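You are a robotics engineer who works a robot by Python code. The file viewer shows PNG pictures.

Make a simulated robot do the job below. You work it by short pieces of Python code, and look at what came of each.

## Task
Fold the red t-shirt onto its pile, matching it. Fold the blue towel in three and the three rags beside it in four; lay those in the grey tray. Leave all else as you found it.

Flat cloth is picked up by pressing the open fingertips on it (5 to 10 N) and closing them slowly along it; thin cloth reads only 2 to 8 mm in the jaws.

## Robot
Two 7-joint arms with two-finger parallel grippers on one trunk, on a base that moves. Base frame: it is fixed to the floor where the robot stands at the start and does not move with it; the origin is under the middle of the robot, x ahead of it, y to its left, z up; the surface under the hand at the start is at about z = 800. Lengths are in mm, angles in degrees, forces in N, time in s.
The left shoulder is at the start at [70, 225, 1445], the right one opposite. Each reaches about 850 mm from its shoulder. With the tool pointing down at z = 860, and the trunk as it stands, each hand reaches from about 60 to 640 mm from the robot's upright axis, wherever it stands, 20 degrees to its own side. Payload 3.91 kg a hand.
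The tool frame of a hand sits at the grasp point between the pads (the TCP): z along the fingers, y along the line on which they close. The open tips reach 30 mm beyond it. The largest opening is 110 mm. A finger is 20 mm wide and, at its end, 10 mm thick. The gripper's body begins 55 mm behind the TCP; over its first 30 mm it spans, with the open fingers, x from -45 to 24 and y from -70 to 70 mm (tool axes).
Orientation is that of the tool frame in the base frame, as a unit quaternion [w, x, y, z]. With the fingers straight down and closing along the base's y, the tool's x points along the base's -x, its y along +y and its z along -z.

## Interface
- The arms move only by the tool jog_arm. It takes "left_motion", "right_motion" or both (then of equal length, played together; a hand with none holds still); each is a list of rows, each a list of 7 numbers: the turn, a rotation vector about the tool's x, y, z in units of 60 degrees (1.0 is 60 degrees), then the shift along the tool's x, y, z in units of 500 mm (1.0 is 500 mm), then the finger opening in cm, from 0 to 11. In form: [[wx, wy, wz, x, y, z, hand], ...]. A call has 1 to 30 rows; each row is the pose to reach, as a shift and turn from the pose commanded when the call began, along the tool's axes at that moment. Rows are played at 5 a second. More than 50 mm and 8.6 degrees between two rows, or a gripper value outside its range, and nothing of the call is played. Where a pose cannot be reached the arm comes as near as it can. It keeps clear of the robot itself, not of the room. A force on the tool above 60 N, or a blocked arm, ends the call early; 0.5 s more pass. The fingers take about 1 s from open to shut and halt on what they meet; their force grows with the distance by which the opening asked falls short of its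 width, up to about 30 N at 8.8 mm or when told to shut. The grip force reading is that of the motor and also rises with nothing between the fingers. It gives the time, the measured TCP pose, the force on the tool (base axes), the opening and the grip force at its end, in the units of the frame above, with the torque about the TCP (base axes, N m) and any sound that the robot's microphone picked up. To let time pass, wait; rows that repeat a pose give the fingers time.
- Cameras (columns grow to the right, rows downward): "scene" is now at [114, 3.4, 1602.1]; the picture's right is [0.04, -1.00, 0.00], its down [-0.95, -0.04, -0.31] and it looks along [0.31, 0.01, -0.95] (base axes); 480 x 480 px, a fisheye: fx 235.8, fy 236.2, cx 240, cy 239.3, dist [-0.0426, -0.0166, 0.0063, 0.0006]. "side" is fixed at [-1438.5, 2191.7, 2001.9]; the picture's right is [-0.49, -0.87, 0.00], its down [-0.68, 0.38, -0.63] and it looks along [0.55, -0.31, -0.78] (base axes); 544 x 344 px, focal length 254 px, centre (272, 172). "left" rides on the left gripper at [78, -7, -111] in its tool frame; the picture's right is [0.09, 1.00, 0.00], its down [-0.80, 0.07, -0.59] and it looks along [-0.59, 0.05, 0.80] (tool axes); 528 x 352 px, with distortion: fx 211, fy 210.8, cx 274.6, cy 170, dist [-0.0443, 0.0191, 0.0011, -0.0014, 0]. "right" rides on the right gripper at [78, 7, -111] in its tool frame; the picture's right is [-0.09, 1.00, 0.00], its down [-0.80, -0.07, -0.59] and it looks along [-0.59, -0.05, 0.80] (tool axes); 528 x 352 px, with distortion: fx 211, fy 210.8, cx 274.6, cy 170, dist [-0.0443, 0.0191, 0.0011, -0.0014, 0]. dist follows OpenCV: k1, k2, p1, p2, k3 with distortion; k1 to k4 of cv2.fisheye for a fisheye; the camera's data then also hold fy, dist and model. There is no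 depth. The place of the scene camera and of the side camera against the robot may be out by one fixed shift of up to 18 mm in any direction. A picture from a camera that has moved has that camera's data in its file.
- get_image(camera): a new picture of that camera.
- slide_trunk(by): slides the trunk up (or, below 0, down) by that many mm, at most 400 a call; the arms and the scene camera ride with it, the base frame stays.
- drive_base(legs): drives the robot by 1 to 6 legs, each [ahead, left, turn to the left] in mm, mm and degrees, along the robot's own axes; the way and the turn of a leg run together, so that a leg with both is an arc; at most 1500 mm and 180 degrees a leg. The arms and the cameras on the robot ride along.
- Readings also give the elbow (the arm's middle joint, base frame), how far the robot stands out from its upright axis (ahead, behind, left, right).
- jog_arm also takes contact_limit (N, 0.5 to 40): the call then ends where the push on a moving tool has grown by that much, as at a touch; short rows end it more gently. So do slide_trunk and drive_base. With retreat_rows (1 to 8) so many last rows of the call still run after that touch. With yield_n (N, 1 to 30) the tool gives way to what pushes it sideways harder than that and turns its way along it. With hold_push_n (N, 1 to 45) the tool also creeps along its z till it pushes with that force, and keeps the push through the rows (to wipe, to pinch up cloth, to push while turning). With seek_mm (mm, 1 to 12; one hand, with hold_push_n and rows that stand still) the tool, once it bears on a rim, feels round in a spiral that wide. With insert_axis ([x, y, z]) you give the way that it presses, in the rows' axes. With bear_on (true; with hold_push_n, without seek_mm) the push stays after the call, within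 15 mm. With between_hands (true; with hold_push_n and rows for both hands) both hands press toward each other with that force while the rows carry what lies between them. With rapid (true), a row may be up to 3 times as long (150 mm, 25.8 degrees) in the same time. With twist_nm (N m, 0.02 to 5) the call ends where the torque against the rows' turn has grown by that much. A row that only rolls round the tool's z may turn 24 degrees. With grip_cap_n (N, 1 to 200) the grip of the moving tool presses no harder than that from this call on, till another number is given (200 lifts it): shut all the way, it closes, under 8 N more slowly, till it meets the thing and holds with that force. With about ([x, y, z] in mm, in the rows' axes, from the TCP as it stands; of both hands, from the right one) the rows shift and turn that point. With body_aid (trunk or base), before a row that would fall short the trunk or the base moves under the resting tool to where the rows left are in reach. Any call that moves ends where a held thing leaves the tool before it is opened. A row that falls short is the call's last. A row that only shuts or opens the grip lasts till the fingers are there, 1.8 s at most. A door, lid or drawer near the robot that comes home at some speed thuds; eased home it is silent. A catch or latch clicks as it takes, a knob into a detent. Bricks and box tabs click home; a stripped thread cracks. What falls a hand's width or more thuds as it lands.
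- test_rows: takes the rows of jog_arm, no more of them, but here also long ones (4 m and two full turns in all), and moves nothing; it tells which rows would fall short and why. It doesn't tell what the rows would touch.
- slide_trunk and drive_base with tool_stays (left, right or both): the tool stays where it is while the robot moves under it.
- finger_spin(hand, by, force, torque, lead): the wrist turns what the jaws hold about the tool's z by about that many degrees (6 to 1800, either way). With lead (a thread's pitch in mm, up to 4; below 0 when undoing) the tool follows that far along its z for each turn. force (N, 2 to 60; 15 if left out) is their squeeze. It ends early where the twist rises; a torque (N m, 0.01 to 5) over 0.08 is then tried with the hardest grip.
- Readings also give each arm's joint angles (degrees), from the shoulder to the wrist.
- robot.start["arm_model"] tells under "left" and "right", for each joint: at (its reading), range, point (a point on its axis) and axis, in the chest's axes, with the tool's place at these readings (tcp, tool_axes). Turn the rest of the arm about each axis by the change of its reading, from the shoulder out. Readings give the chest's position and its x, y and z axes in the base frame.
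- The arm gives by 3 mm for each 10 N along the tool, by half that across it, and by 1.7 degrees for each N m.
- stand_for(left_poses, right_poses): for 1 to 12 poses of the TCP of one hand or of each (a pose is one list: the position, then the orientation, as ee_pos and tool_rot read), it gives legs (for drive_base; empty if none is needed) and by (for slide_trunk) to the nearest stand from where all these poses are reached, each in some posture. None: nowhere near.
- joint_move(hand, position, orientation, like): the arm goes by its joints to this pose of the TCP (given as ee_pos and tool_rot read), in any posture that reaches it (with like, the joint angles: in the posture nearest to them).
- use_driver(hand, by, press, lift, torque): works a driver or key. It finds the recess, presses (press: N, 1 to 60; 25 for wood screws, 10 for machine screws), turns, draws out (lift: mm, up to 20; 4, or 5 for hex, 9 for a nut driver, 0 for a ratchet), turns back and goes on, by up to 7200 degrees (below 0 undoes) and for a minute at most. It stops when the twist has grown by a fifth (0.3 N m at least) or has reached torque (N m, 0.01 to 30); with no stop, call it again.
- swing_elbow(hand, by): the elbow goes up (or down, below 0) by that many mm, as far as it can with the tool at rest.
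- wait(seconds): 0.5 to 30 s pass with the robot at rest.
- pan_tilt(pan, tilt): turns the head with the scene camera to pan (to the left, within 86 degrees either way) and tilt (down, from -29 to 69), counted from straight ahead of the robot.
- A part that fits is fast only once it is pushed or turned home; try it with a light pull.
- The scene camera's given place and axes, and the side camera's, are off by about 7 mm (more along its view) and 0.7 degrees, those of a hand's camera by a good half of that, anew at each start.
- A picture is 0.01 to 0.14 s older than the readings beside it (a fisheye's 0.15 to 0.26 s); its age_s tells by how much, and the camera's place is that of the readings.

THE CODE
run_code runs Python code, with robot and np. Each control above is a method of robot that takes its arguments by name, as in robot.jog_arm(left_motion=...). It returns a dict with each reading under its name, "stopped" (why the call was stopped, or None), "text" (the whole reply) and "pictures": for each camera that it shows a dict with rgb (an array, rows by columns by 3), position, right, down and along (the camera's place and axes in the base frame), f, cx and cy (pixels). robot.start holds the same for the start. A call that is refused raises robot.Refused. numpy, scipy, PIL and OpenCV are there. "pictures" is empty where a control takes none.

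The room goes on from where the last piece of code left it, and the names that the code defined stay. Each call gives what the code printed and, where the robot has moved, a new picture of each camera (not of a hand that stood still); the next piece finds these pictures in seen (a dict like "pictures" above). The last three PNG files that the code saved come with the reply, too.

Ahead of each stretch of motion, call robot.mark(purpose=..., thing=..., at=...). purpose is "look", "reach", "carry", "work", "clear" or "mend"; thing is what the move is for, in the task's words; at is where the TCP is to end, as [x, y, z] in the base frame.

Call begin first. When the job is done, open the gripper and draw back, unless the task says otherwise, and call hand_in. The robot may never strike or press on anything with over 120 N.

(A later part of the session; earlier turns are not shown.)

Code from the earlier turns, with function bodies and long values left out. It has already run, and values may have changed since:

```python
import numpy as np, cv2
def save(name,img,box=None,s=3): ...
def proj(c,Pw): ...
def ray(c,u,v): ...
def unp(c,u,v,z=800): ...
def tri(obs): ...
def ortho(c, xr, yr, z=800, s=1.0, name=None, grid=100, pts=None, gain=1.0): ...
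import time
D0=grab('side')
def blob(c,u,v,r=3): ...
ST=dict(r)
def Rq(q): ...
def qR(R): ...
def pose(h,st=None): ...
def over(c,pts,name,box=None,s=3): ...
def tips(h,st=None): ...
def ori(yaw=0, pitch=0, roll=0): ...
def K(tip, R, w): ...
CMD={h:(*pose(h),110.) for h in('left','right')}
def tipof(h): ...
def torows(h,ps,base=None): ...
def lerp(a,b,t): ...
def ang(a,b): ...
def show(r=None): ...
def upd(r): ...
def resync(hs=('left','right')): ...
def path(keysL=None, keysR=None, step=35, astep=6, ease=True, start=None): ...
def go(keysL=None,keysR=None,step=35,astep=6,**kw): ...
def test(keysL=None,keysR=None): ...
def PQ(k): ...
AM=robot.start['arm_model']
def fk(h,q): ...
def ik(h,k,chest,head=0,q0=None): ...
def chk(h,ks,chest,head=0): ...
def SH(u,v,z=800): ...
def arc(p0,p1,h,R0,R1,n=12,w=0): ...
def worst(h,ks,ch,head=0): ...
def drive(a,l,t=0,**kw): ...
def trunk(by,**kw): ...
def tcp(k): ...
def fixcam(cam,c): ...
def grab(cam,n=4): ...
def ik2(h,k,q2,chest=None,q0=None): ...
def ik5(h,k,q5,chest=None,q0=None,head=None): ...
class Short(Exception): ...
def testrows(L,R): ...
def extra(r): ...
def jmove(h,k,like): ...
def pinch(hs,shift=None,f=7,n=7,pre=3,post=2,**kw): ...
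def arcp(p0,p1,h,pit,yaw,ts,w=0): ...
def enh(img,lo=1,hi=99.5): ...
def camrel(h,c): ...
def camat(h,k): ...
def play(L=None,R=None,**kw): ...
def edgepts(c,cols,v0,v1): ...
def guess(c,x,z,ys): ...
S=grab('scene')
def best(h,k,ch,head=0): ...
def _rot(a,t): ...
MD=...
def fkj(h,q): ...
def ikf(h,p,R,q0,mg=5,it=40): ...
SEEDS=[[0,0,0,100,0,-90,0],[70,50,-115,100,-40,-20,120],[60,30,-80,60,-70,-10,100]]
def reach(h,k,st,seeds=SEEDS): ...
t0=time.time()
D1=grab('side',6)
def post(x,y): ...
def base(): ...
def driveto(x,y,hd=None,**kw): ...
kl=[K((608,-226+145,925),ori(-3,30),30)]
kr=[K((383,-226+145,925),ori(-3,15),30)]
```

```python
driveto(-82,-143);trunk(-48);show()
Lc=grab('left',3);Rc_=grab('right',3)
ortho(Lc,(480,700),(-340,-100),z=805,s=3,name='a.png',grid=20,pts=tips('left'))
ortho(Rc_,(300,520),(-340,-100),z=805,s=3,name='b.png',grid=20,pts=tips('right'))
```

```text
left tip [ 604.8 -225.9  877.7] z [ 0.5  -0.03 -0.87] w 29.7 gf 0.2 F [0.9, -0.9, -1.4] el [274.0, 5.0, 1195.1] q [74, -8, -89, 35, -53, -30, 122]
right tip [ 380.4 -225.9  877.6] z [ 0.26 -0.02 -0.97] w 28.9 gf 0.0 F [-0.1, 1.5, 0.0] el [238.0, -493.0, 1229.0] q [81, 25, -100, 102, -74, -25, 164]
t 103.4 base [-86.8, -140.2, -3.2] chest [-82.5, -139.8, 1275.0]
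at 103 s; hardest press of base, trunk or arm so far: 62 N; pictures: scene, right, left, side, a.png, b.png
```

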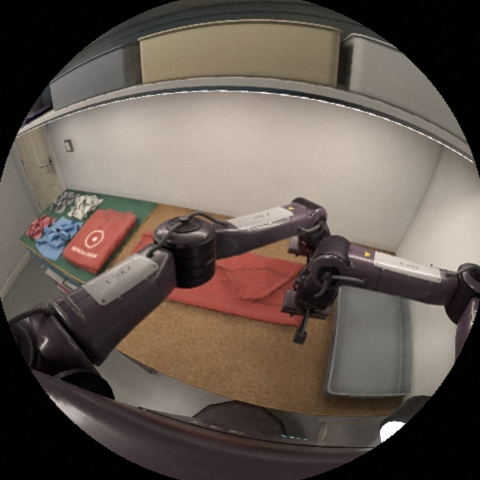

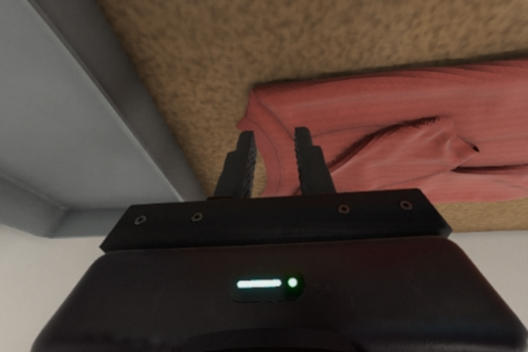

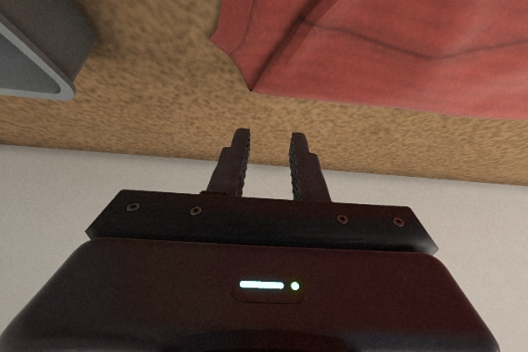

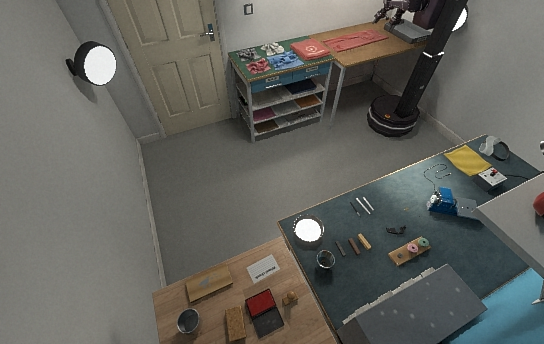

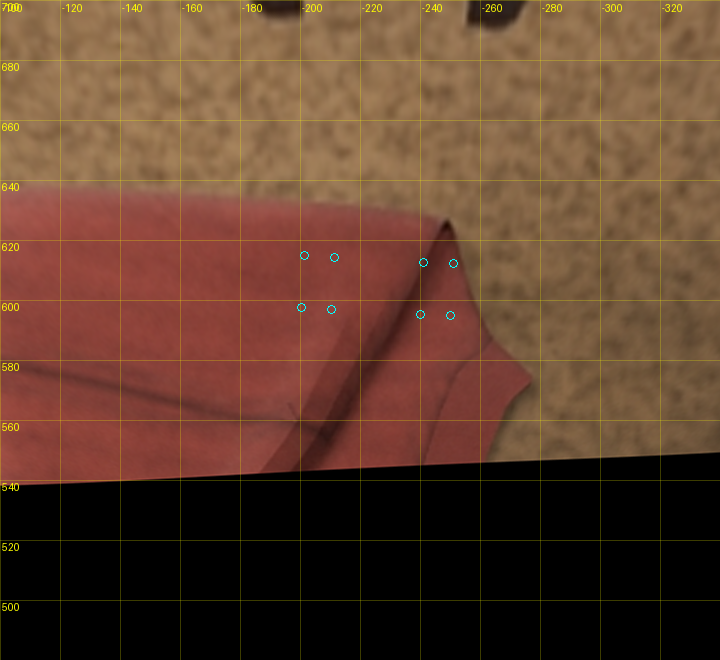

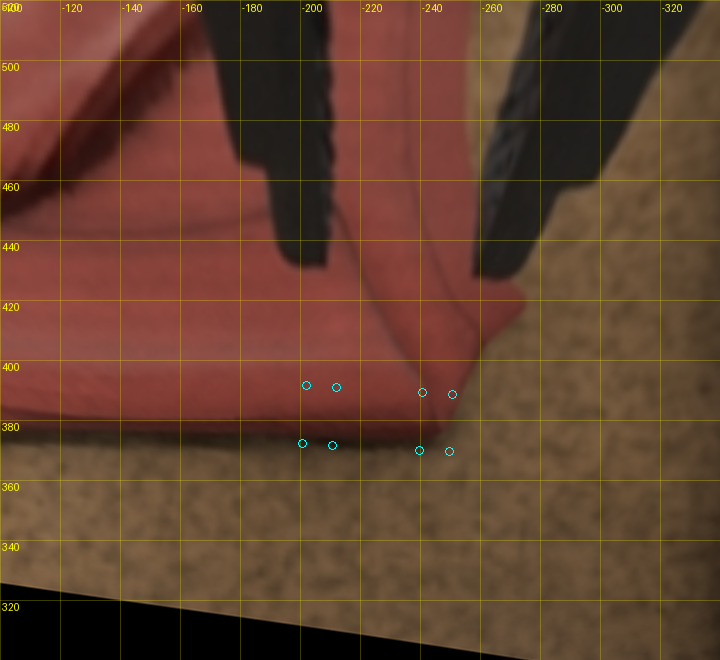

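```python
robot.mark(purpose="work",thing="red t-shirt: pinch both shoulders",at=[600,-205,836])
go([K((612,-220,835),ori(-3,30),33),K((613,-220,815),ori(-3,30),33)],[K((391,-218,833),ori(-3,15),33),K((391,-218,812),ori(-3,15),33)],step=22)
pinch(['left','right'],{'left':(0.7,14,0),'right':(0.7,14,0)},n=7,pre=5);show()
Lc=grab('left',2);Rc_=grab('right',3)
save('a.png',enh(Lc['rgb'][40:200,150:400]),None,3);save('b.png',enh(Rc_['rgb'][60:220,150:400]),None,3)
```

```text
left tip [ 620.3 -210.4  808.8] z [ 0.5  -0.03 -0.86] w 5.4 gf 5.9 F [-2.2, -0.6, 6.0] el [243.0, -46.1, 1166.0] q [66, -18, -82, 8, -37, -26, 99]
right tip [ 393.  -206.3  806.8] z [ 0.26 -0.02 -0.97] w 0.0 gf 23.7 F [-1.8, -2.5, 7.0] el [240.0, -463.0, 1190.0] q [74, 19, -104, 89, -64, -29, 156]
t 108.4 base [-86.8, -140.3, -3.2] chest [-84.5, -140.7, 1275.8]
at 109 s; hardest press of base, trunk or arm so far: 62 N; pictures: scene, right, left, side, a.png, b.png
```

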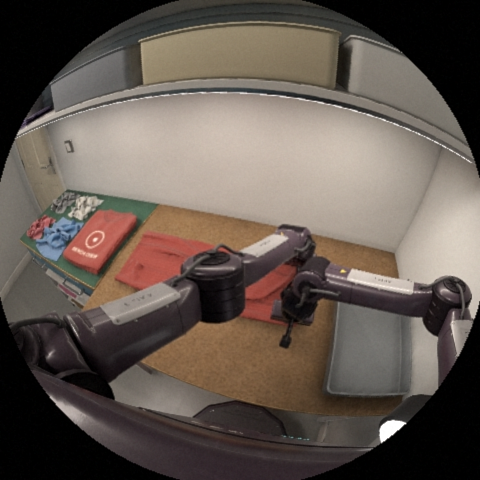

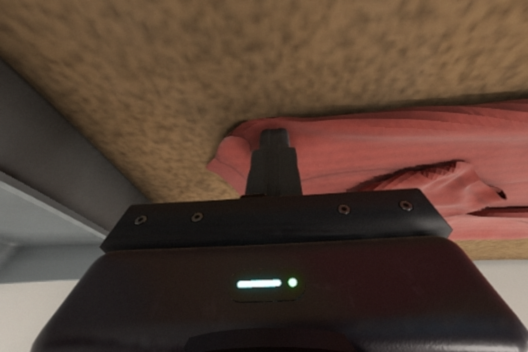

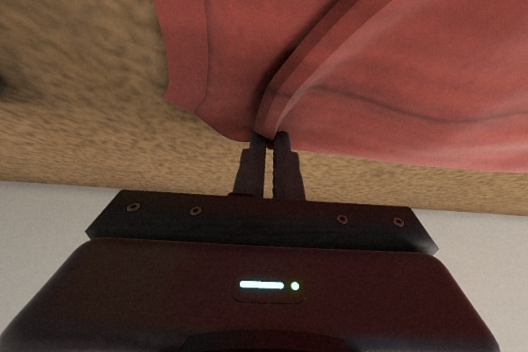

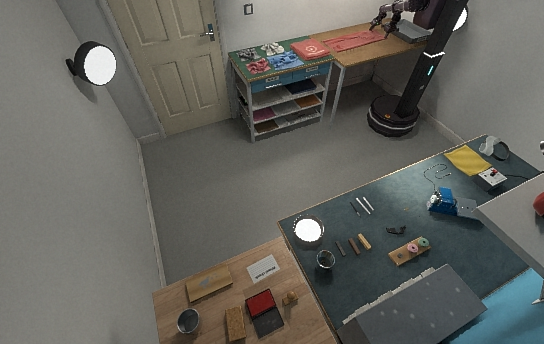

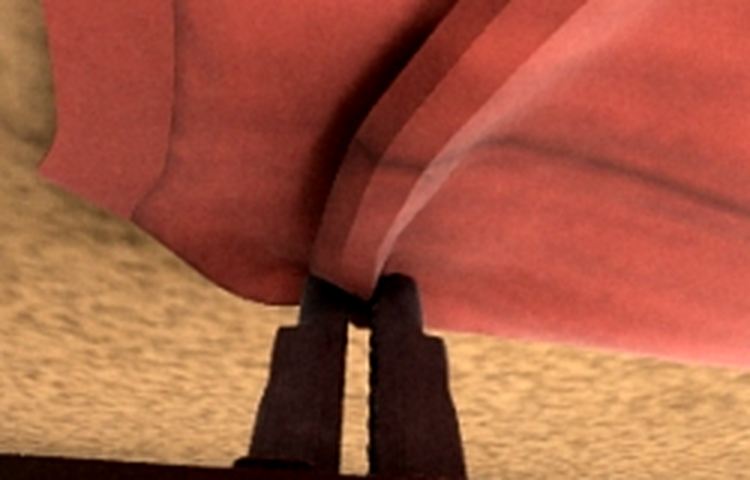

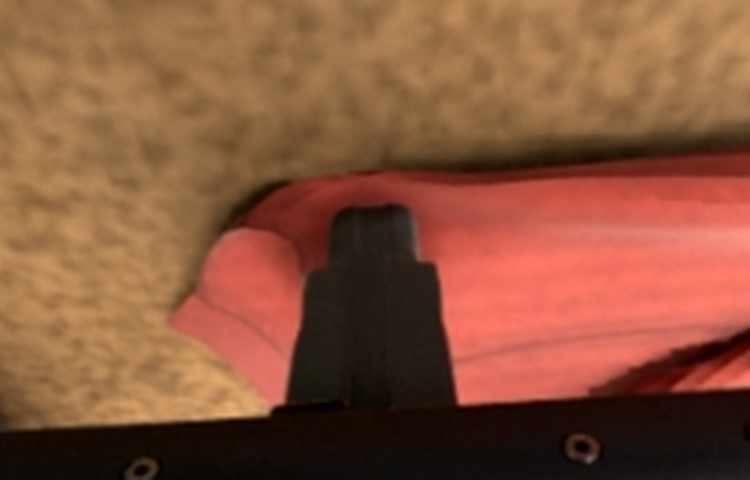

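```python
robot.mark(purpose="mend",thing="red t-shirt: near shoulder",at=[395,-210,858])
go(None,[K((393,-206,820),ori(-3,12),0),K((394,-210,830),ori(-3,5),48)],step=12);show()
Rc_=grab('right',4)
save('b.png',enh(Rc_['rgb'][60:220,150:400]),None,4)
ortho(Rc_,(330,480),(-310,-130),z=805,s=4,name='a.png',grid=20,pts=tips('right'),gain=1.3)
```

```text
left tip [ 620.6 -210.1  808.8] z [ 0.5  -0.03 -0.86] w 5.4 gf 6.0 F [-2.8, -0.8, 6.0] el [243.0, -45.0, 1166.1] q [66, -18, -82, 8, -38, -26, 100]
right tip [ 395.  -207.2  826.9] z [ 0.09 -0.   -1.  ] w 48.3 gf 0.1 F [-0.2, -0.4, -0.4] el [246.0, -454.0, 1200.0] q [76, 17, -99, 82, -72, -16, 154]
t 110.7 base [-86.8, -140.2, -3.2] chest [-83.7, -140.2, 1275.8]
at 111 s; hardest press of base, trunk or arm so far: 62 N; pictures: scene, right, side, b.png, a.png
```

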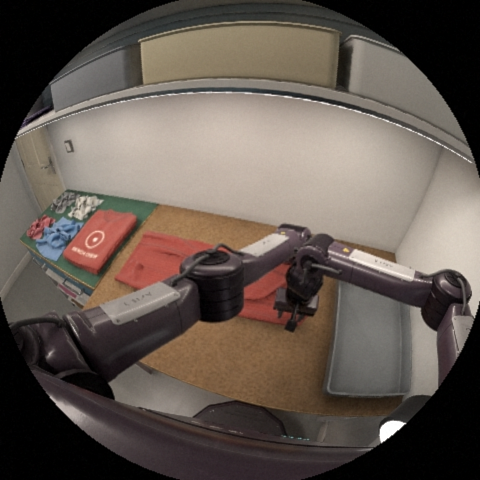

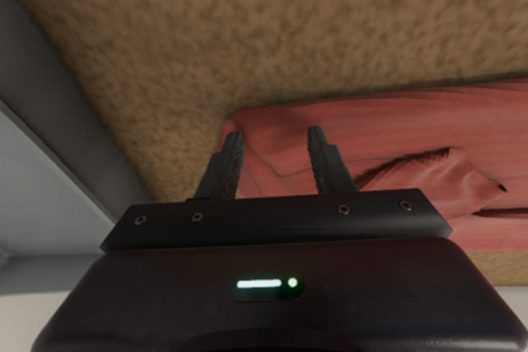

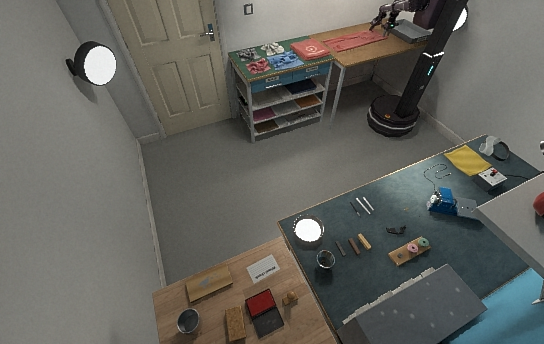

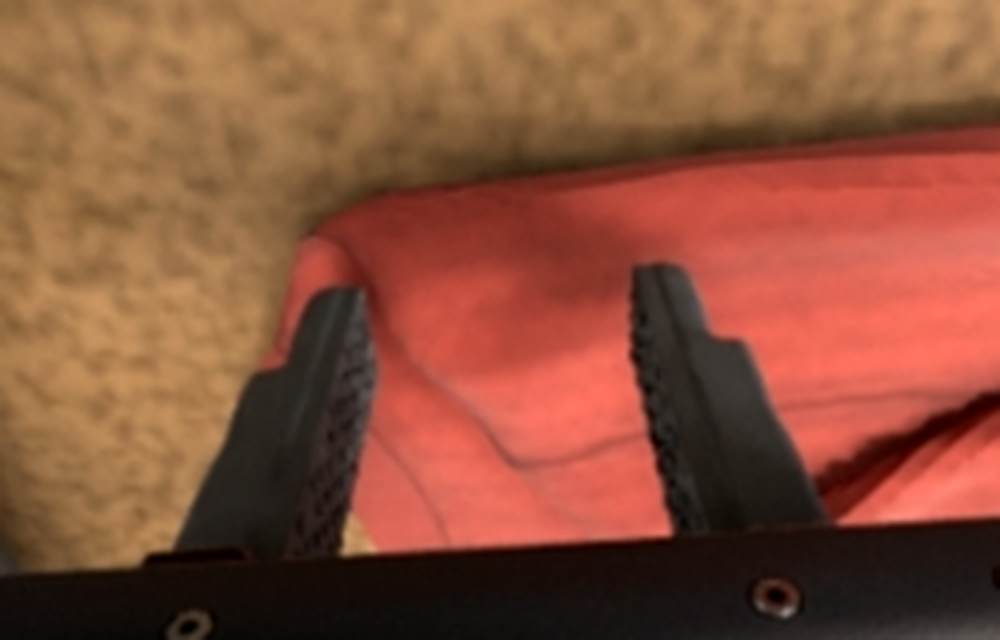

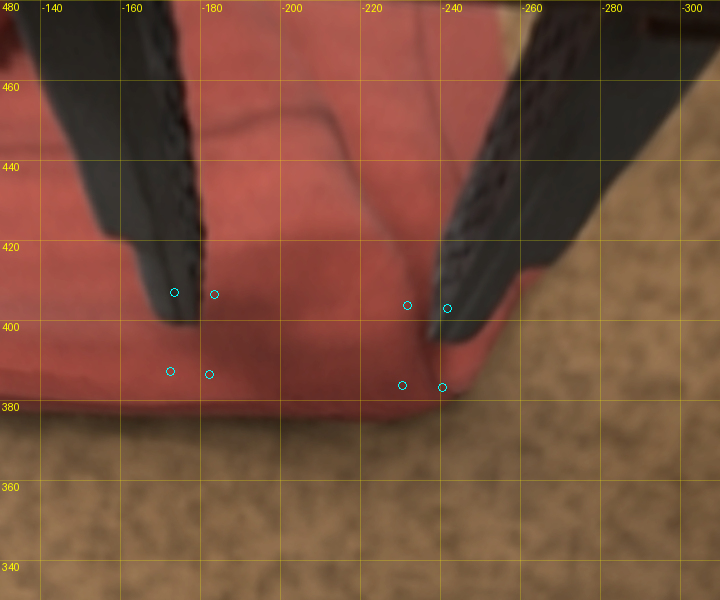

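```python
resync(['right'])
robot.mark(purpose="work",thing="red t-shirt: pinch the near shoulder",at=[394,-183,835])
go(None,[K((394,-202,811),ori(-3,0,1),44)],step=10)
pinch(['right'],{'right':(1,18,0)},f=10,n=9,pre=5);show()
Rc_=grab('right',3);save('b.png',enh(Rc_['rgb'][60:220,150:400]),None,3)
```

```text
right hand would fall short: row 10, 11, 12, 13, 14, 15, 16 (row 10: the arm would meet the other arm; short by 4.0 mm and 0.0 degrees; the last pose is in reach with the trunk moved by 50.0 mm; with body_aid the robot looks for a place from which the rows are in reach)
Traceback (most recent call last):
  File "code49", line 5, in <module>
    pinch(['right'],{'right':(1,18,0)},f=10,n=9,pre=5);show()
    ~~~~~^^^^^^^^^^^^^^^^^^^^^^^^^^^^^^^^^^^^^^^^^^^^^
  File "code19", line 7, in pinch
    return play(out.get('left'),out.get('right'),hold_push_n=f,**kw)
  File "code32", line 5, in play
    r=_play(L,R,**kw)
  File "code15", line 15, in play
    if 'every row is in reach' not in t: print(t);raise Short('not played')
                                                  ^^^^^^^^^^^^^^^^^^^^^^^^^
Short: not played
at 112 s; hardest press of base, trunk or arm so far: 62 N; pictures: scene, right, side
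```

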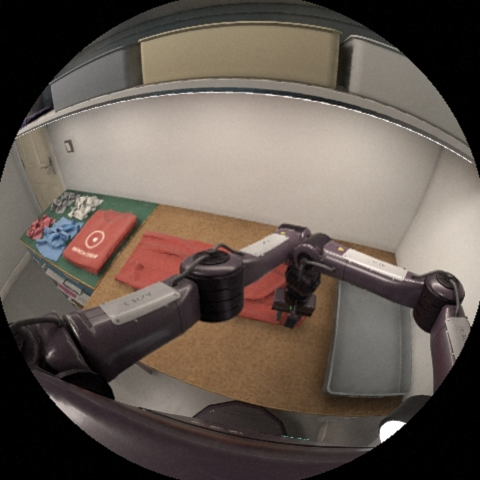

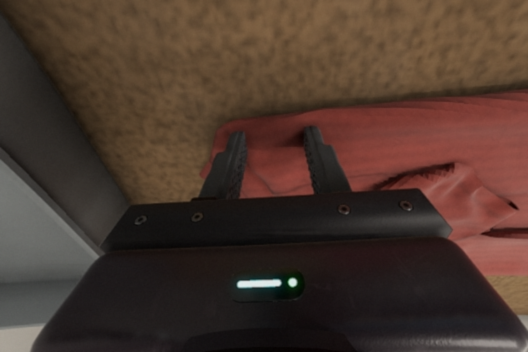

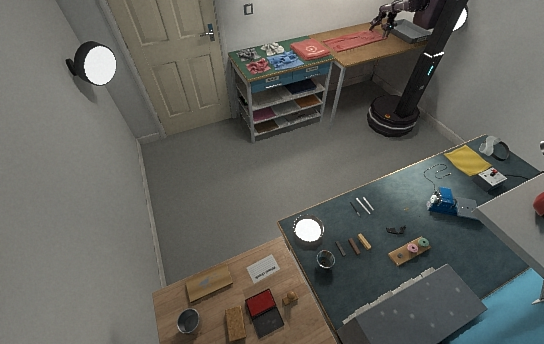

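```python
go(None,[K((395,-202,811),ori(-3,8,1),44)],step=10)
pinch(['right'],{'right':(1,18,0)},f=10,n=9,pre=5);show()
Rc_=grab('right',3);save('b.png',enh(Rc_['rgb'][60:220,150:400]),None,3)
```

```text
>> right hand out of reach, approached as far as the arm can: row 14 (row 14: the arm would meet the robot's body; short by 0.0 mm and 0.0 degrees)
left tip [ 620.4 -209.5  808.9] z [ 0.5  -0.03 -0.86] w 5.4 gf 6.1 F [-1.7, -1.0, 4.6] el [244.0, -43.0, 1165.0] q [66, -18, -83, 9, -38, -26, 101]
right tip [ 398.2 -187.2  805.5] z [ 0.14  0.01 -0.99] w 7.3 gf 6.4 F [-0.1, -3.5, 10.9] el [250.0, -436.0, 1195.0] q [75, 14, -104, 80, -66, -18, 154]
t 117.0 base [-86.8, -140.2, -3.2] chest [-84.8, -140.7, 1275.0]
Traceback (most recent call last):
  File "code50", line 3, in <module>
    pinch(['right'],{'right':(1,18,0)},f=10,n=9,pre=5);show()
    ~~~~~^^^^^^^^^^^^^^^^^^^^^^^^^^^^^^^^^^^^^^^^^^^^^
  File "code19", line 7, in pinch
    return play(out.get('left'),out.get('right'),hold_push_n=f,**kw)
  File "code32", line 5, in play
    r=_play(L,R,**kw)
  File "code15", line 28, in play
    if 'out of reach' in r['text'] or 'leant' in r['text'] or bad: show();raise Short('fell short')
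                                                                          ^^^^^^^^^^^^^^^^^^^^^^^^^
Short: fell short
at 117 s; hardest press of base, trunk or arm so far: 62 N; pictures: scene, right, side
```

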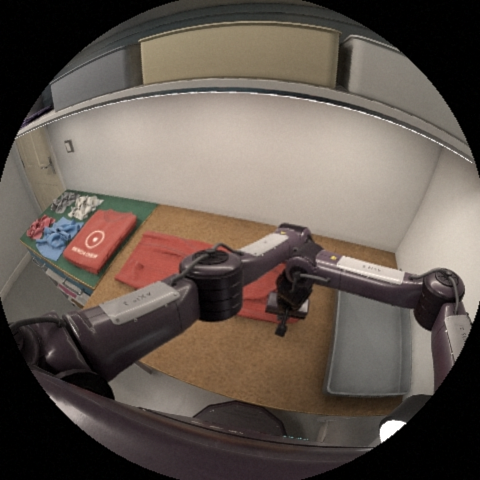

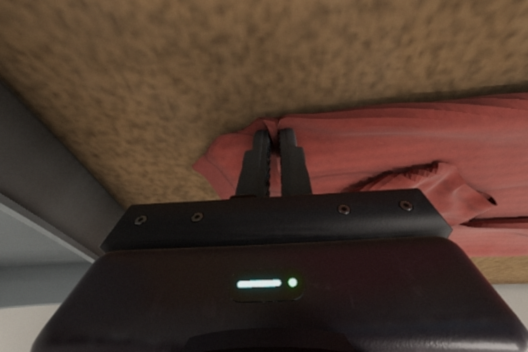

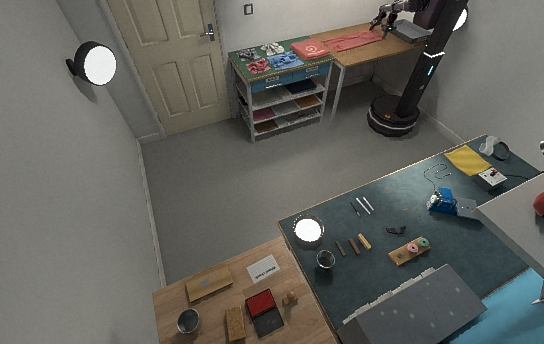

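```python
pl=np.array([620,-210,809.]);pr=np.array([398,-187,806.]);dv=np.array([0.052,1,0]);up=np.array([0,0,1.])
kl=[K(pl+dv*a+up*z,ori(-3,30,r),0) for a,z,r in[(10,18,0),(40,48,-4),(85,66,-10)]]
kr=[K(pr+dv*a+up*(z+3),ori(-3,p,r),0) for a,z,r,p in[(10,18,0,14),(40,48,-4,20),(85,66,-10,22)]]
robot.mark(purpose="work",thing="red t-shirt: fold in half, collar to hem",at=[640,390,860])
go(kl,kr,step=22);show()
```

```text
right hand would fall short: row 8 (row 8: joint 5, 7 at its end (1 is at the shoulder); short by 6.0 mm and 1.0 degrees; the last pose is in reach with the trunk moved by 50.0 mm; with body_aid the robot looks for a place from which the rows are in reach)
Traceback (most recent call last):
  File "code51", line 6, in <module>
    go(kl,kr,step=22);show()
    ~~^^^^^^^^^^^^^^^
  File "code7", line 68, in go
    L,R=path(keysL,keysR,step,astep);return play(L,R,**kw)
                                            ~~~~^^^^^^^^^^
  File "code32", line 5, in play
    r=_play(L,R,**kw)
  File "code15", line 15, in play
    if 'every row is in reach' not in t: print(t);raise Short('not played')
                                                  ^^^^^^^^^^^^^^^^^^^^^^^^^
Short: not played
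at 118 s; hardest press of base, trunk or arm so far: 62 N; pictures: scene, side
```

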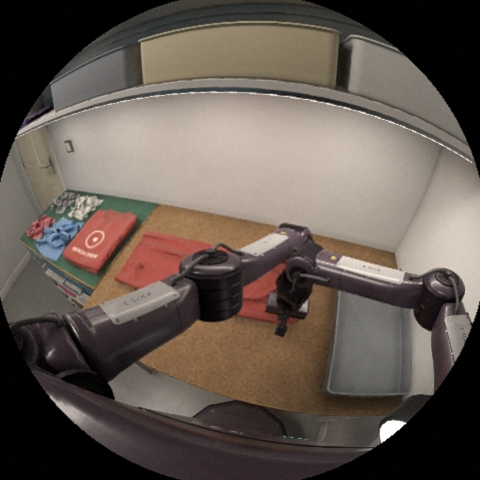

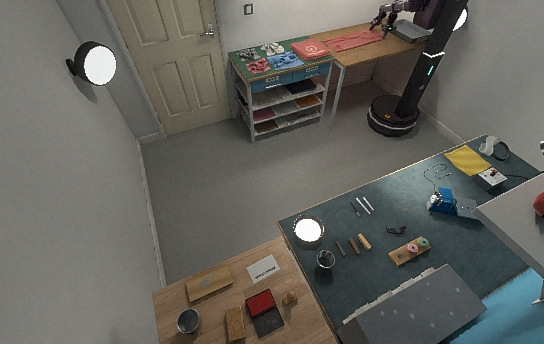

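```python
kl=[K(pl+dv*a+up*z,ori(-3,30,r),0) for a,z,r in[(10,18,0),(40,48,0),(80,66,0)]]
kr=[K(pr+dv*a+up*(z+3),ori(-3,p,r),0) for a,z,r,p in[(10,18,0,14),(40,48,0,20),(80,66,0,22)]]
go(kl,kr,step=22);show()
```

```text
left tip [ 621.9 -126.7  872.3] z [ 0.5  -0.02 -0.87] w 4.3 gf 3.0 F [-1.3, -0.2, -0.2] el [277.0, 99.0, 1175.0] q [70, 10, -81, 51, -52, -35, 115]
right tip [ 400.2 -104.8  871.5] z [ 0.37 -0.02 -0.93] w 5.9 gf 3.1 F [-0.1, 1.4, 0.1] el [264.0, -380.0, 1217.0] q [80, 3, -102, 86, -74, -31, 171]
t 122.8 base [-86.8, -140.2, -3.2] chest [-82.0, -138.6, 1274.8]
at 123 s; hardest press of base, trunk or arm so far: 62 N; pictures: scene, right, left, side
```

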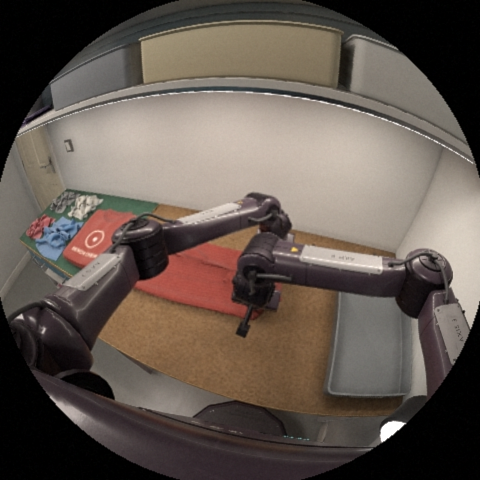

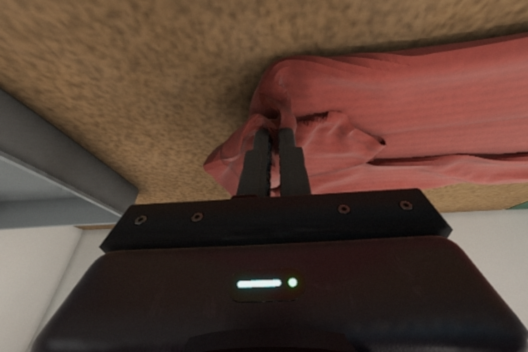

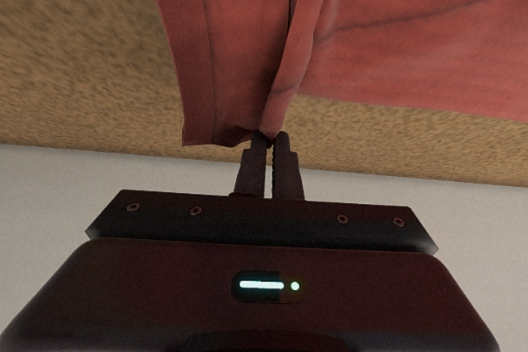

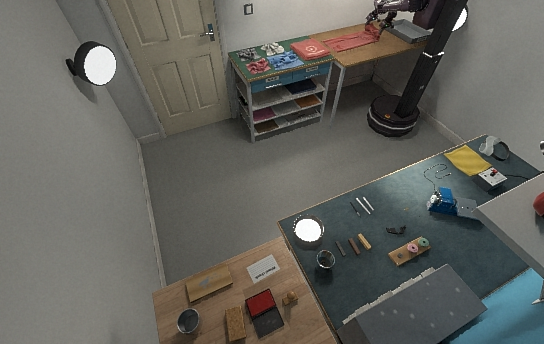

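```python
play([CMD['left']]*2,[CMD['right']]*2,grip_cap_n=25);show()
bx,by,bh=base()
driveto(bx+0.052*400,by+400);show()
S=grab('scene');ortho(S,(250,800),(-300,550),z=807,s=1.3,name='a.png',grid=50)
```

```text
left tip [ 622.2 -125.9  872.4] z [ 0.5  -0.02 -0.87] w 3.2 gf 30.3 F [-1.2, -0.8, -0.5] el [277.0, 99.0, 1175.0] q [70, 10, -80, 51, -53, -35, 115]
right tip [ 400.7 -104.7  871.7] z [ 0.37 -0.02 -0.93] w 4.3 gf 24.8 F [-0.1, 1.2, 0.2] el [264.0, -380.0, 1217.0] q [80, 3, -102, 86, -74, -31, 171]
t 123.5 base [-86.8, -140.2, -3.2] chest [-82.0, -138.4, 1274.8]
left tip [642.6 260.9 871.9] z [ 0.5  -0.03 -0.87] w 3.2 gf 29.7 F [-1.4, -0.5, -2.2] el [298.0, 486.0, 1175.0] q [70, 10, -80, 51, -52, -35, 115]
right tip [421.  282.6 871. ] z [ 0.37 -0.02 -0.93] w 4.3 gf 24.7 F [-1.2, 0.5, -0.7] el [283.0, 7.0, 1217.0] q [80, 3, -102, 86, -74, -31, 171]
t 126.7 base [-70.2, 248.9, -3.5] chest [-61.7, 250.5, 1274.8]
at 129 s; hardest press of base, trunk or arm so far: 62 N; pictures: scene, right, left, side, a.png
```

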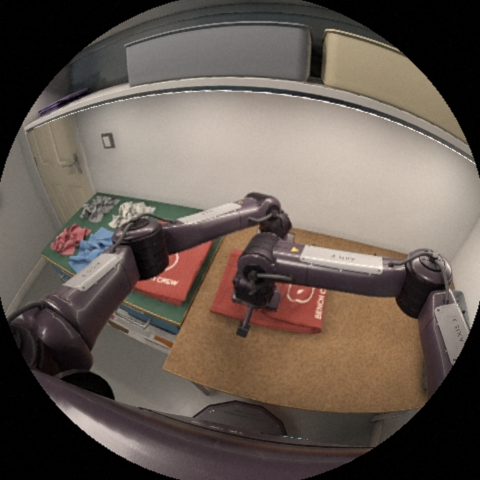

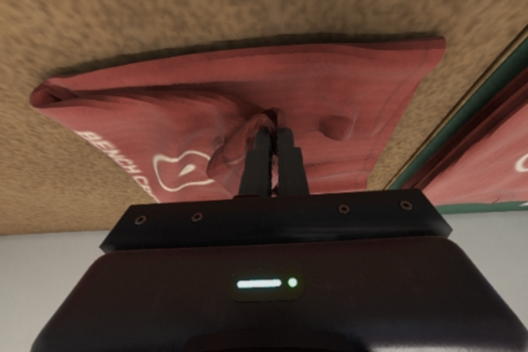

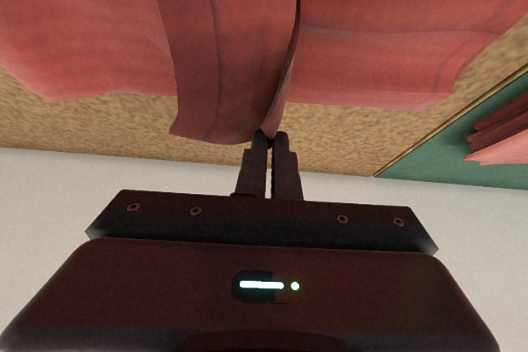

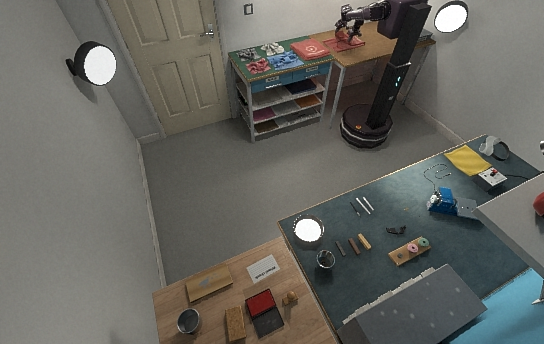

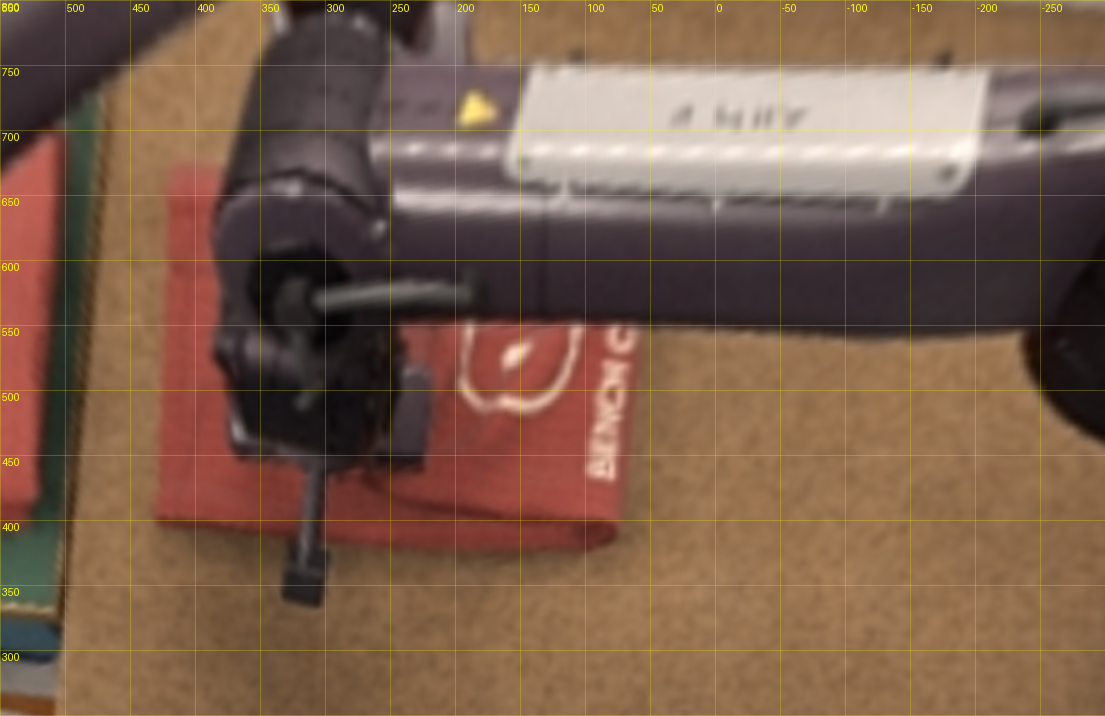

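```python
bx,by,bh=base()
driveto(bx+0.052*70,by+70)
tl=tipof('left');tr=tipof('right');print(tl,tr)
kl=[K((649,372,838),ori(-3,30,-12),0)];kr=[K((425,363,836),ori(-3,22,0),0)]
go(kl,kr,step=18);show()
S=grab('scene');ortho(S,(250,800),(-100,550),z=815,s=1.5,name='a.png',grid=50)
```

```text
[645.84066001 332.35390876 871.79576907] [423.88902607 353.53800189 870.86850249]
left tip [649.  372.2 838.5] z [ 0.48 -0.23 -0.85] w 3.2 gf 29.9 F [-0.5, -1.5, -2.2] el [283.0, 615.0, 1156.0] q [65, 21, -80, 55, -42, -20, 105]
right tip [425.1 362.1 836.9] z [ 0.37 -0.02 -0.93] w 4.3 gf 25.2 F [0.2, 1.0, 0.2] el [283.0, 90.0, 1198.0] q [76, 0, -104, 80, -69, -33, 168]
t 133.1 base [-68.7, 318.4, -3.4] chest [-58.8, 319.3, 1274.8]
at 133 s; hardest press of base, trunk or arm so far: 62 N; pictures: scene, right, left, side, a.png
```

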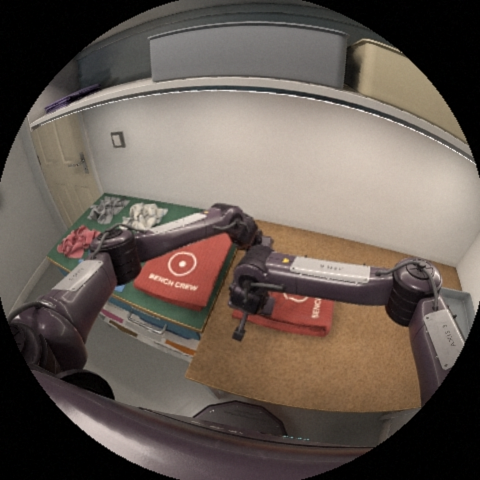

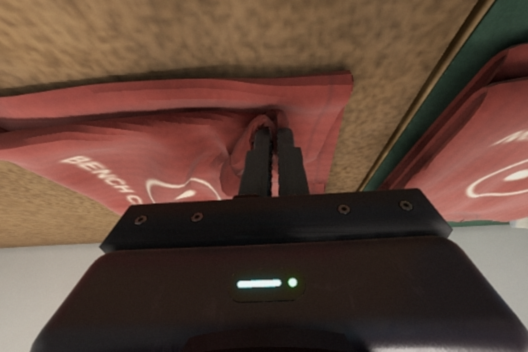

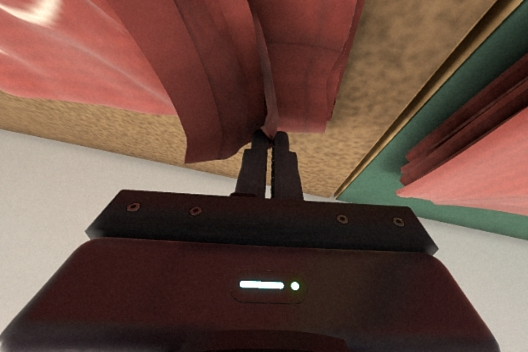

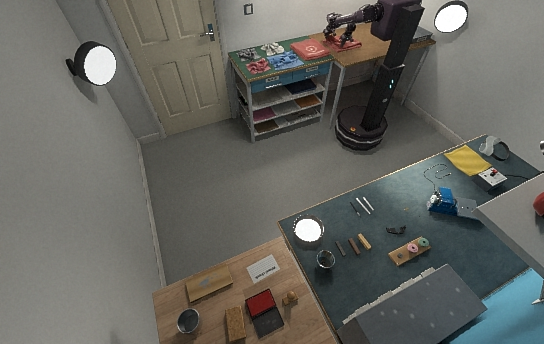

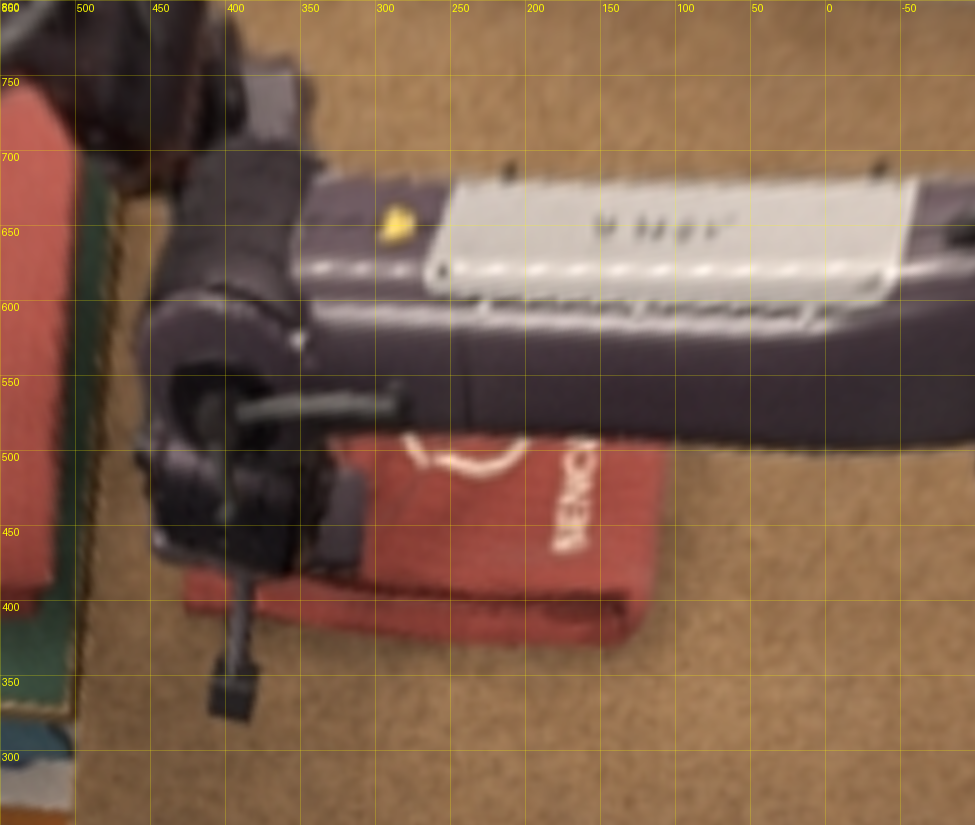

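```python
go([K((650,380,830),ori(-3,30,-20),0)],[K((424,366,828),ori(-3,22,0),0)],step=12)
robot.mark(purpose="clear",thing="red t-shirt",at=[630,400,930])
a=K((650,389,831),ori(-3,30,-20),26);b=K((424,377,828),ori(-3,22,0),28)
kl=[K((652,425,832),ori(-3,30,-20),26),K((650,440,875),ori(-3,30,-10),26),K((640,420,920),ori(-3,25,0),26)]
kr=[K((426,405,828),ori(-3,22,0),28),K((415,405,865),ori(-3,22,4),28),K((330,330,930),ori(-3,22,4),28)]
L,R=path(kl,kr,step=22,start={'left':a,'right':b})
L=[lerp(CMD['left'],a,.5)[:2]+(26,)]+[a]*3+L;R=[lerp(CMD['right'],b,.5)[:2]+(28,)]+[b]*3+R
print(testrows(L,R))
```

```text
every row is in reach
at 135 s; hardest press of base, trunk or arm so far: 62 N; pictures: scene, right, left, side
```

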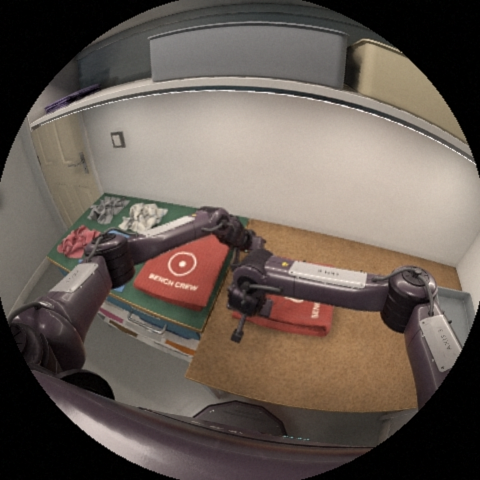

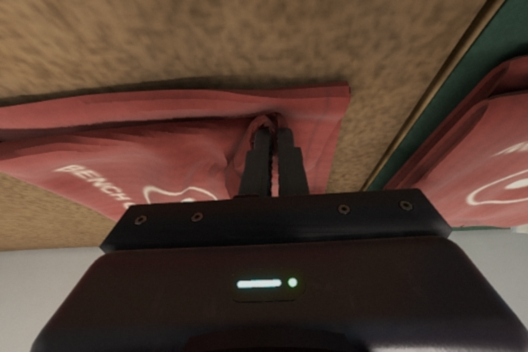

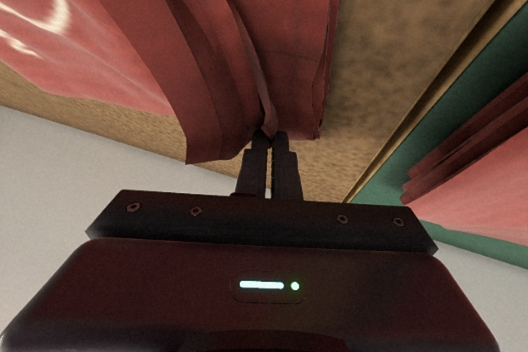

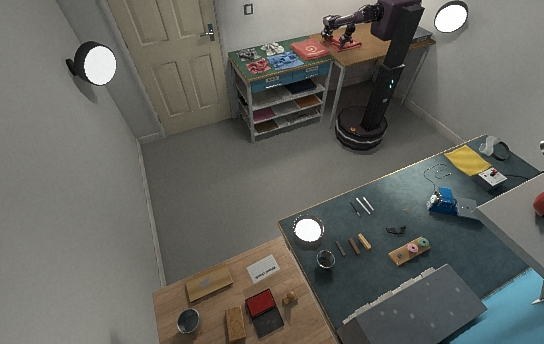

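```python
play(L,R);show()
S=grab('scene');ortho(S,(250,800),(-100,550),z=815,s=1.5,name='a.png',grid=50)
```

```text
left tip [640.1 420.  920.5] z [ 0.42 -0.02 -0.91] w 26.2 gf 0.1 F [0.8, 3.0, -2.1] el [298.0, 622.0, 1203.0] q [74, 23, -78, 60, -65, -29, 117]
right tip [330.3 330.8 929.8] z [ 0.38  0.04 -0.92] w 28.6 gf 0.0 F [0.1, 2.0, -0.1] el [41.0, 70.0, 979.1] q [7, 6, -46, 120, -19, -103, 64]
t 141.1 base [-68.7, 318.4, -3.4] chest [-60.0, 319.1, 1274.7]
at 141 s; hardest press of base, trunk or arm so far: 62 N; pictures: scene, right, left, side, a.png
```

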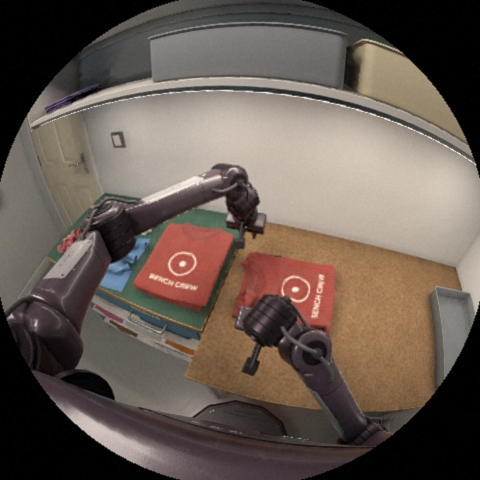

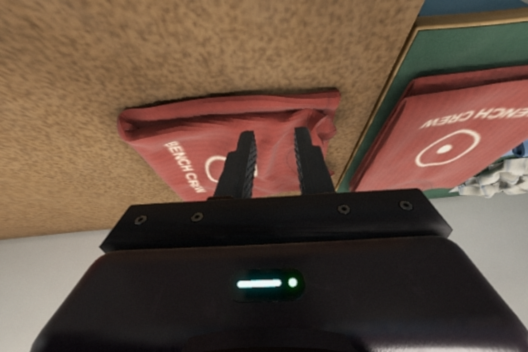

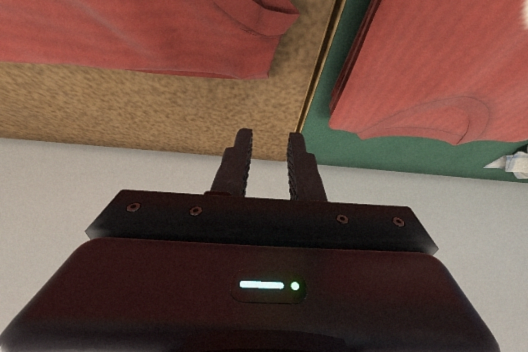

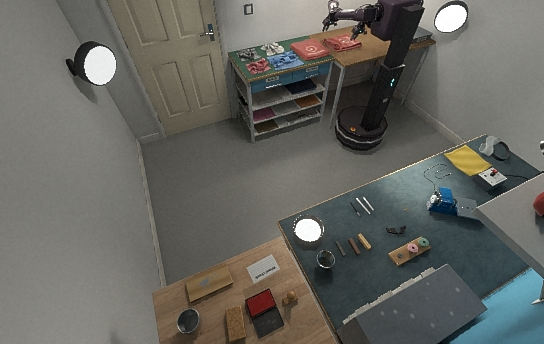

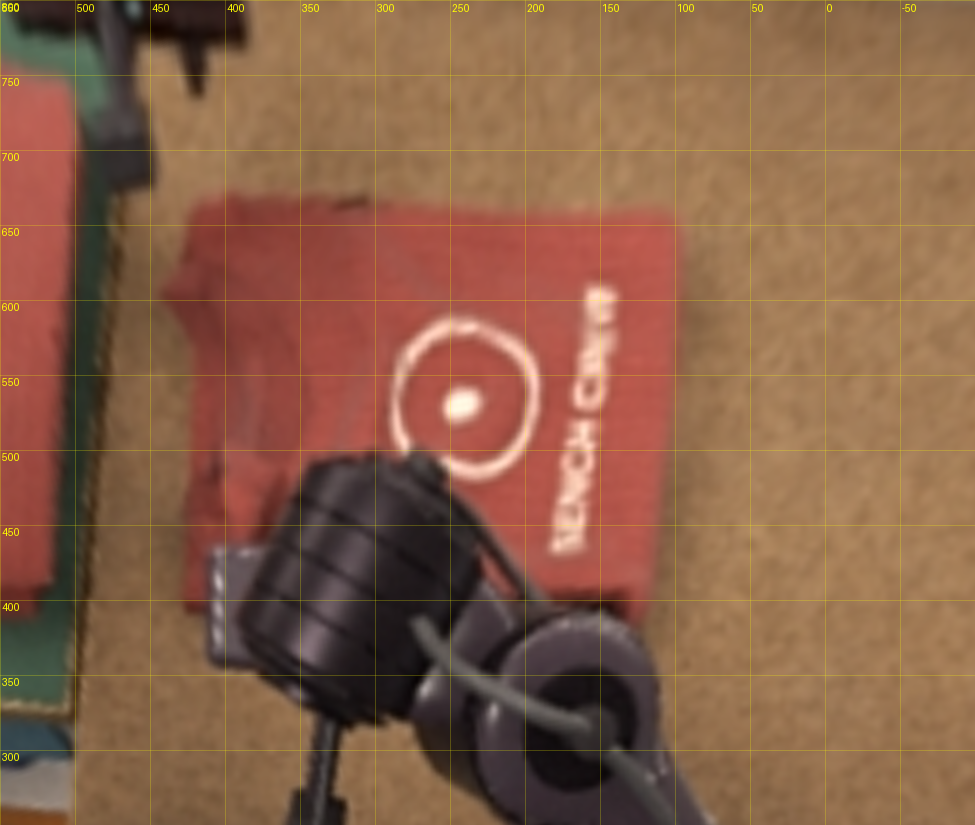

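```python
def edge_x(y): return 125+0.087*y if y<535 else 335+0.087*(y-500)-30
def stand_ok(x,y,hd):
    Rz=_rot((0,0,1),np.radians(hd))
    for cx in(-35,-165):
        for cy in(-78,78):
            p=Rz@np.array([cx,cy,0])+[x,y,0]
            if p[0]>edge_x(p[1])-22: return False
    dx=max(185-x,0,x-215);dy=max(480-y,0,y-515)
    if np.hypot(dx,dy)<282: return False
    if y>520 and x>edge_x(y+1e-3 if y>535 else 536)-275+10: return False
    return y>-330
def segd(a0,a1,b0,b1):
    t=np.linspace(0,1,8)[:,None];A=a0+(a1-a0)*t;B=b0+(b1-b0)*t
    return np.linalg.norm(A[:,None]-B[None],axis=2).min()
def armsegs(Pp,k): return [(Pp[1],Pp[3]),(Pp[3],Pp[4]),(Pp[4],Pp[5]),(Pp[5],k[0]-k[1][:,2]*60)]
def pair(kl,kr,st,seeds=SEEDS):
    a=reach('left',kl,st,seeds);b=reach('right',kr,st,seeds)
    d=min(segd(*s,*t) for s in armsegs(a[2],kl) for t in armsegs(b[2],kr))
    return max(a[1],b[1]),d,a,b
def oriT(az,tilt,flip):
    # closing plane along azimuth az; fingers lean toward az by tilt; flip=-1: camera on the left of az, +1: on the right
    return ori(az+90*flip,0,-tilt*flip)
g0=(K((412,140,806),oriT(87,10,-1),55),K((640,120,806),oriT(87,10,1),55))
g1=(K((416,220,1000),oriT(87,55,-1),0),K((644,200,1000),oriT(87,55,1),0))
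print(g0[0][1].round(2),g0[1][1].round(2))
out=[]
for hd in(10,20,30,40,50):
  for x in(-40,20,80):
    for y in(-160,-80,0,80):
      if not stand_ok(x,y,hd): continue
      for zc in(1280,1340):
        e0,d0,a,b=pair(*g0,(x,y,zc,hd));e1,d1,a1,b1=pair(*g1,(x,y,zc,hd))
        out.append((round(e0),round(e1),round(min(d0,d1)),x,y,zc,hd,a[0].round().astype(int).tolist(),b[0].round().astype(int).tolist()))
for o in sorted(out,key=lambda o:(o[0]+o[1]>1,o[0]+o[1],-o[2]))[:25]:print(o)
```

```text
[[-1.    0.05  0.01]
 [ 0.05  0.98  0.17]
 [ 0.    0.17 -0.98]] [[ 1.   -0.05  0.01]
 [-0.05 -0.98  0.17]
 [ 0.   -0.17 -0.98]]
(9, 0, 212, 20, -160, 1340, 50, [33, -12, -50, 51, -34, -77, 30], [37, 15, -1, 41, -47, -63, -90])
(0, 9, 203, 20, -160, 1340, 40, [22, -6, -41, 64, -6, -85, 3], [47, 3, -5, 25, -28, -62, -110])
(6, 7, 161, -40, -160, 1280, 40, [37, -12, -36, 53, -38, -86, 31], [53, 0, 10, 25, 0, -71, -143])
(10, 12, 197, 20, -160, 1280, 50, [26, -12, -46, 67, -13, -90, 7], [35, 11, 12, 53, -55, -78, -88])
(2, 30, 168, 20, -160, 1280, 30, [15, 1, -31, 85, -5, -97, 2], [52, -12, 1, 25, 0, -71, -139])
(34, 0, 184, -40, -160, 1340, 40, [40, -12, -45, 40, -35, -73, 34], [74, 8, -142, 25, -27, 33, 3])
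(0, 38, 212, 80, -80, 1280, 20, [0, 11, -35, 106, -1, -102, 13], [43, -6, -17, 43, -53, -72, -87])
(0, 39, 181, 20, -80, 1280, 20, [9, 5, -34, 94, -1, -101, 11], [52, -10, -8, 25, -26, -70, -119])
(34, 5, 174, -40, -80, 1340, 40, [28, -12, -46, 55, -23, -82, 27], [46, 10, 6, 25, -26, -64, -123])
(20, 24, 211, 80, -160, 1280, 20, [-3, 11, -21, 106, -4, -99, 2], [55, -12, -32, 25, -49, -56, -81])
(0, 45, 214, 80, -80, 1340, 20, [0, 12, -37, 97, 1, -92, 14], [47, -6, -28, 28, -45, -57, -91])
(31, 14, 185, 20, -80, 1340, 50, [26, -12, -55, 60, -42, -82, 44], [23, 16, 14, 57, -56, -70, -91])
(1, 51, 167, 20, 0, 1280, 10, [7, 7, -38, 98, 4, -103, 20], [52, -12, -12, 25, -33, -70, -119])
(0, 54, 215, 20, -160, 1280, 40, [22, -6, -39, 75, -7, -95, 2], [47, 6, -5, 36, -48, -69, -90])
(24, 33, 173, 20, -160, 1340, 30, [16, 2, -34, 75, -4, -88, 4], [47, -12, 3, 25, 6, -63, -146])
(17, 44, 169, 20, -80, 1340, 20, [9, 5, -36, 85, 0, -91, 11], [46, -12, -6, 25, -10, -64, -135])
(0, 65, 200, 20, -80, 1280, 30, [16, -1, -42, 85, -3, -99, 10], [45, 3, -7, 40, -52, -71, -92])
(0, 65, 191, 80, 0, 1280, 10, [-1, 14, -41, 109, 4, -104, 24], [41, -8, -18, 44, -57, -73, -91])
(20, 47, 186, 80, -80, 1280, 10, [-8, 15, -26, 113, 1, -101, 14], [59, -12, -52, 25, -61, -40, -67])
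(0, 68, 204, 20, -80, 1340, 30, [16, -1, -44, 75, -1, -89, 11], [48, 3, -15, 25, -41, -58, -101])
(0, 69, 204, 20, -80, 1340, 40, [21, -9, -50, 65, -3, -87, 10], [35, 12, -3, 44, -51, -64, -92])
(64, 5, 170, -40, -160, 1340, 30, [27, -5, -33, 58, -4, -83, 3], [74, -1, -142, 25, -27, 29, 3])
(43, 29, 185, 20, -160, 1280, 20, [8, 7, -22, 94, -4, -99, 2], [53, -12, -20, 25, -33, -60, -102])
(33, 40, 208, 80, -160, 1340, 20, [-3, 12, -23, 97, -3, -90, 4], [48, -12, -31, 25, -36, -53, -93])
(0, 73, 194, 80, 0, 1340, 10, [-1, 14, -43, 100, 6, -94, 24], [45, -7, -29, 30, -48, -58, -95])
at 141 s; hardest press of base, trunk or arm so far: 62 N; pictures: none, as the robot has not moved
```

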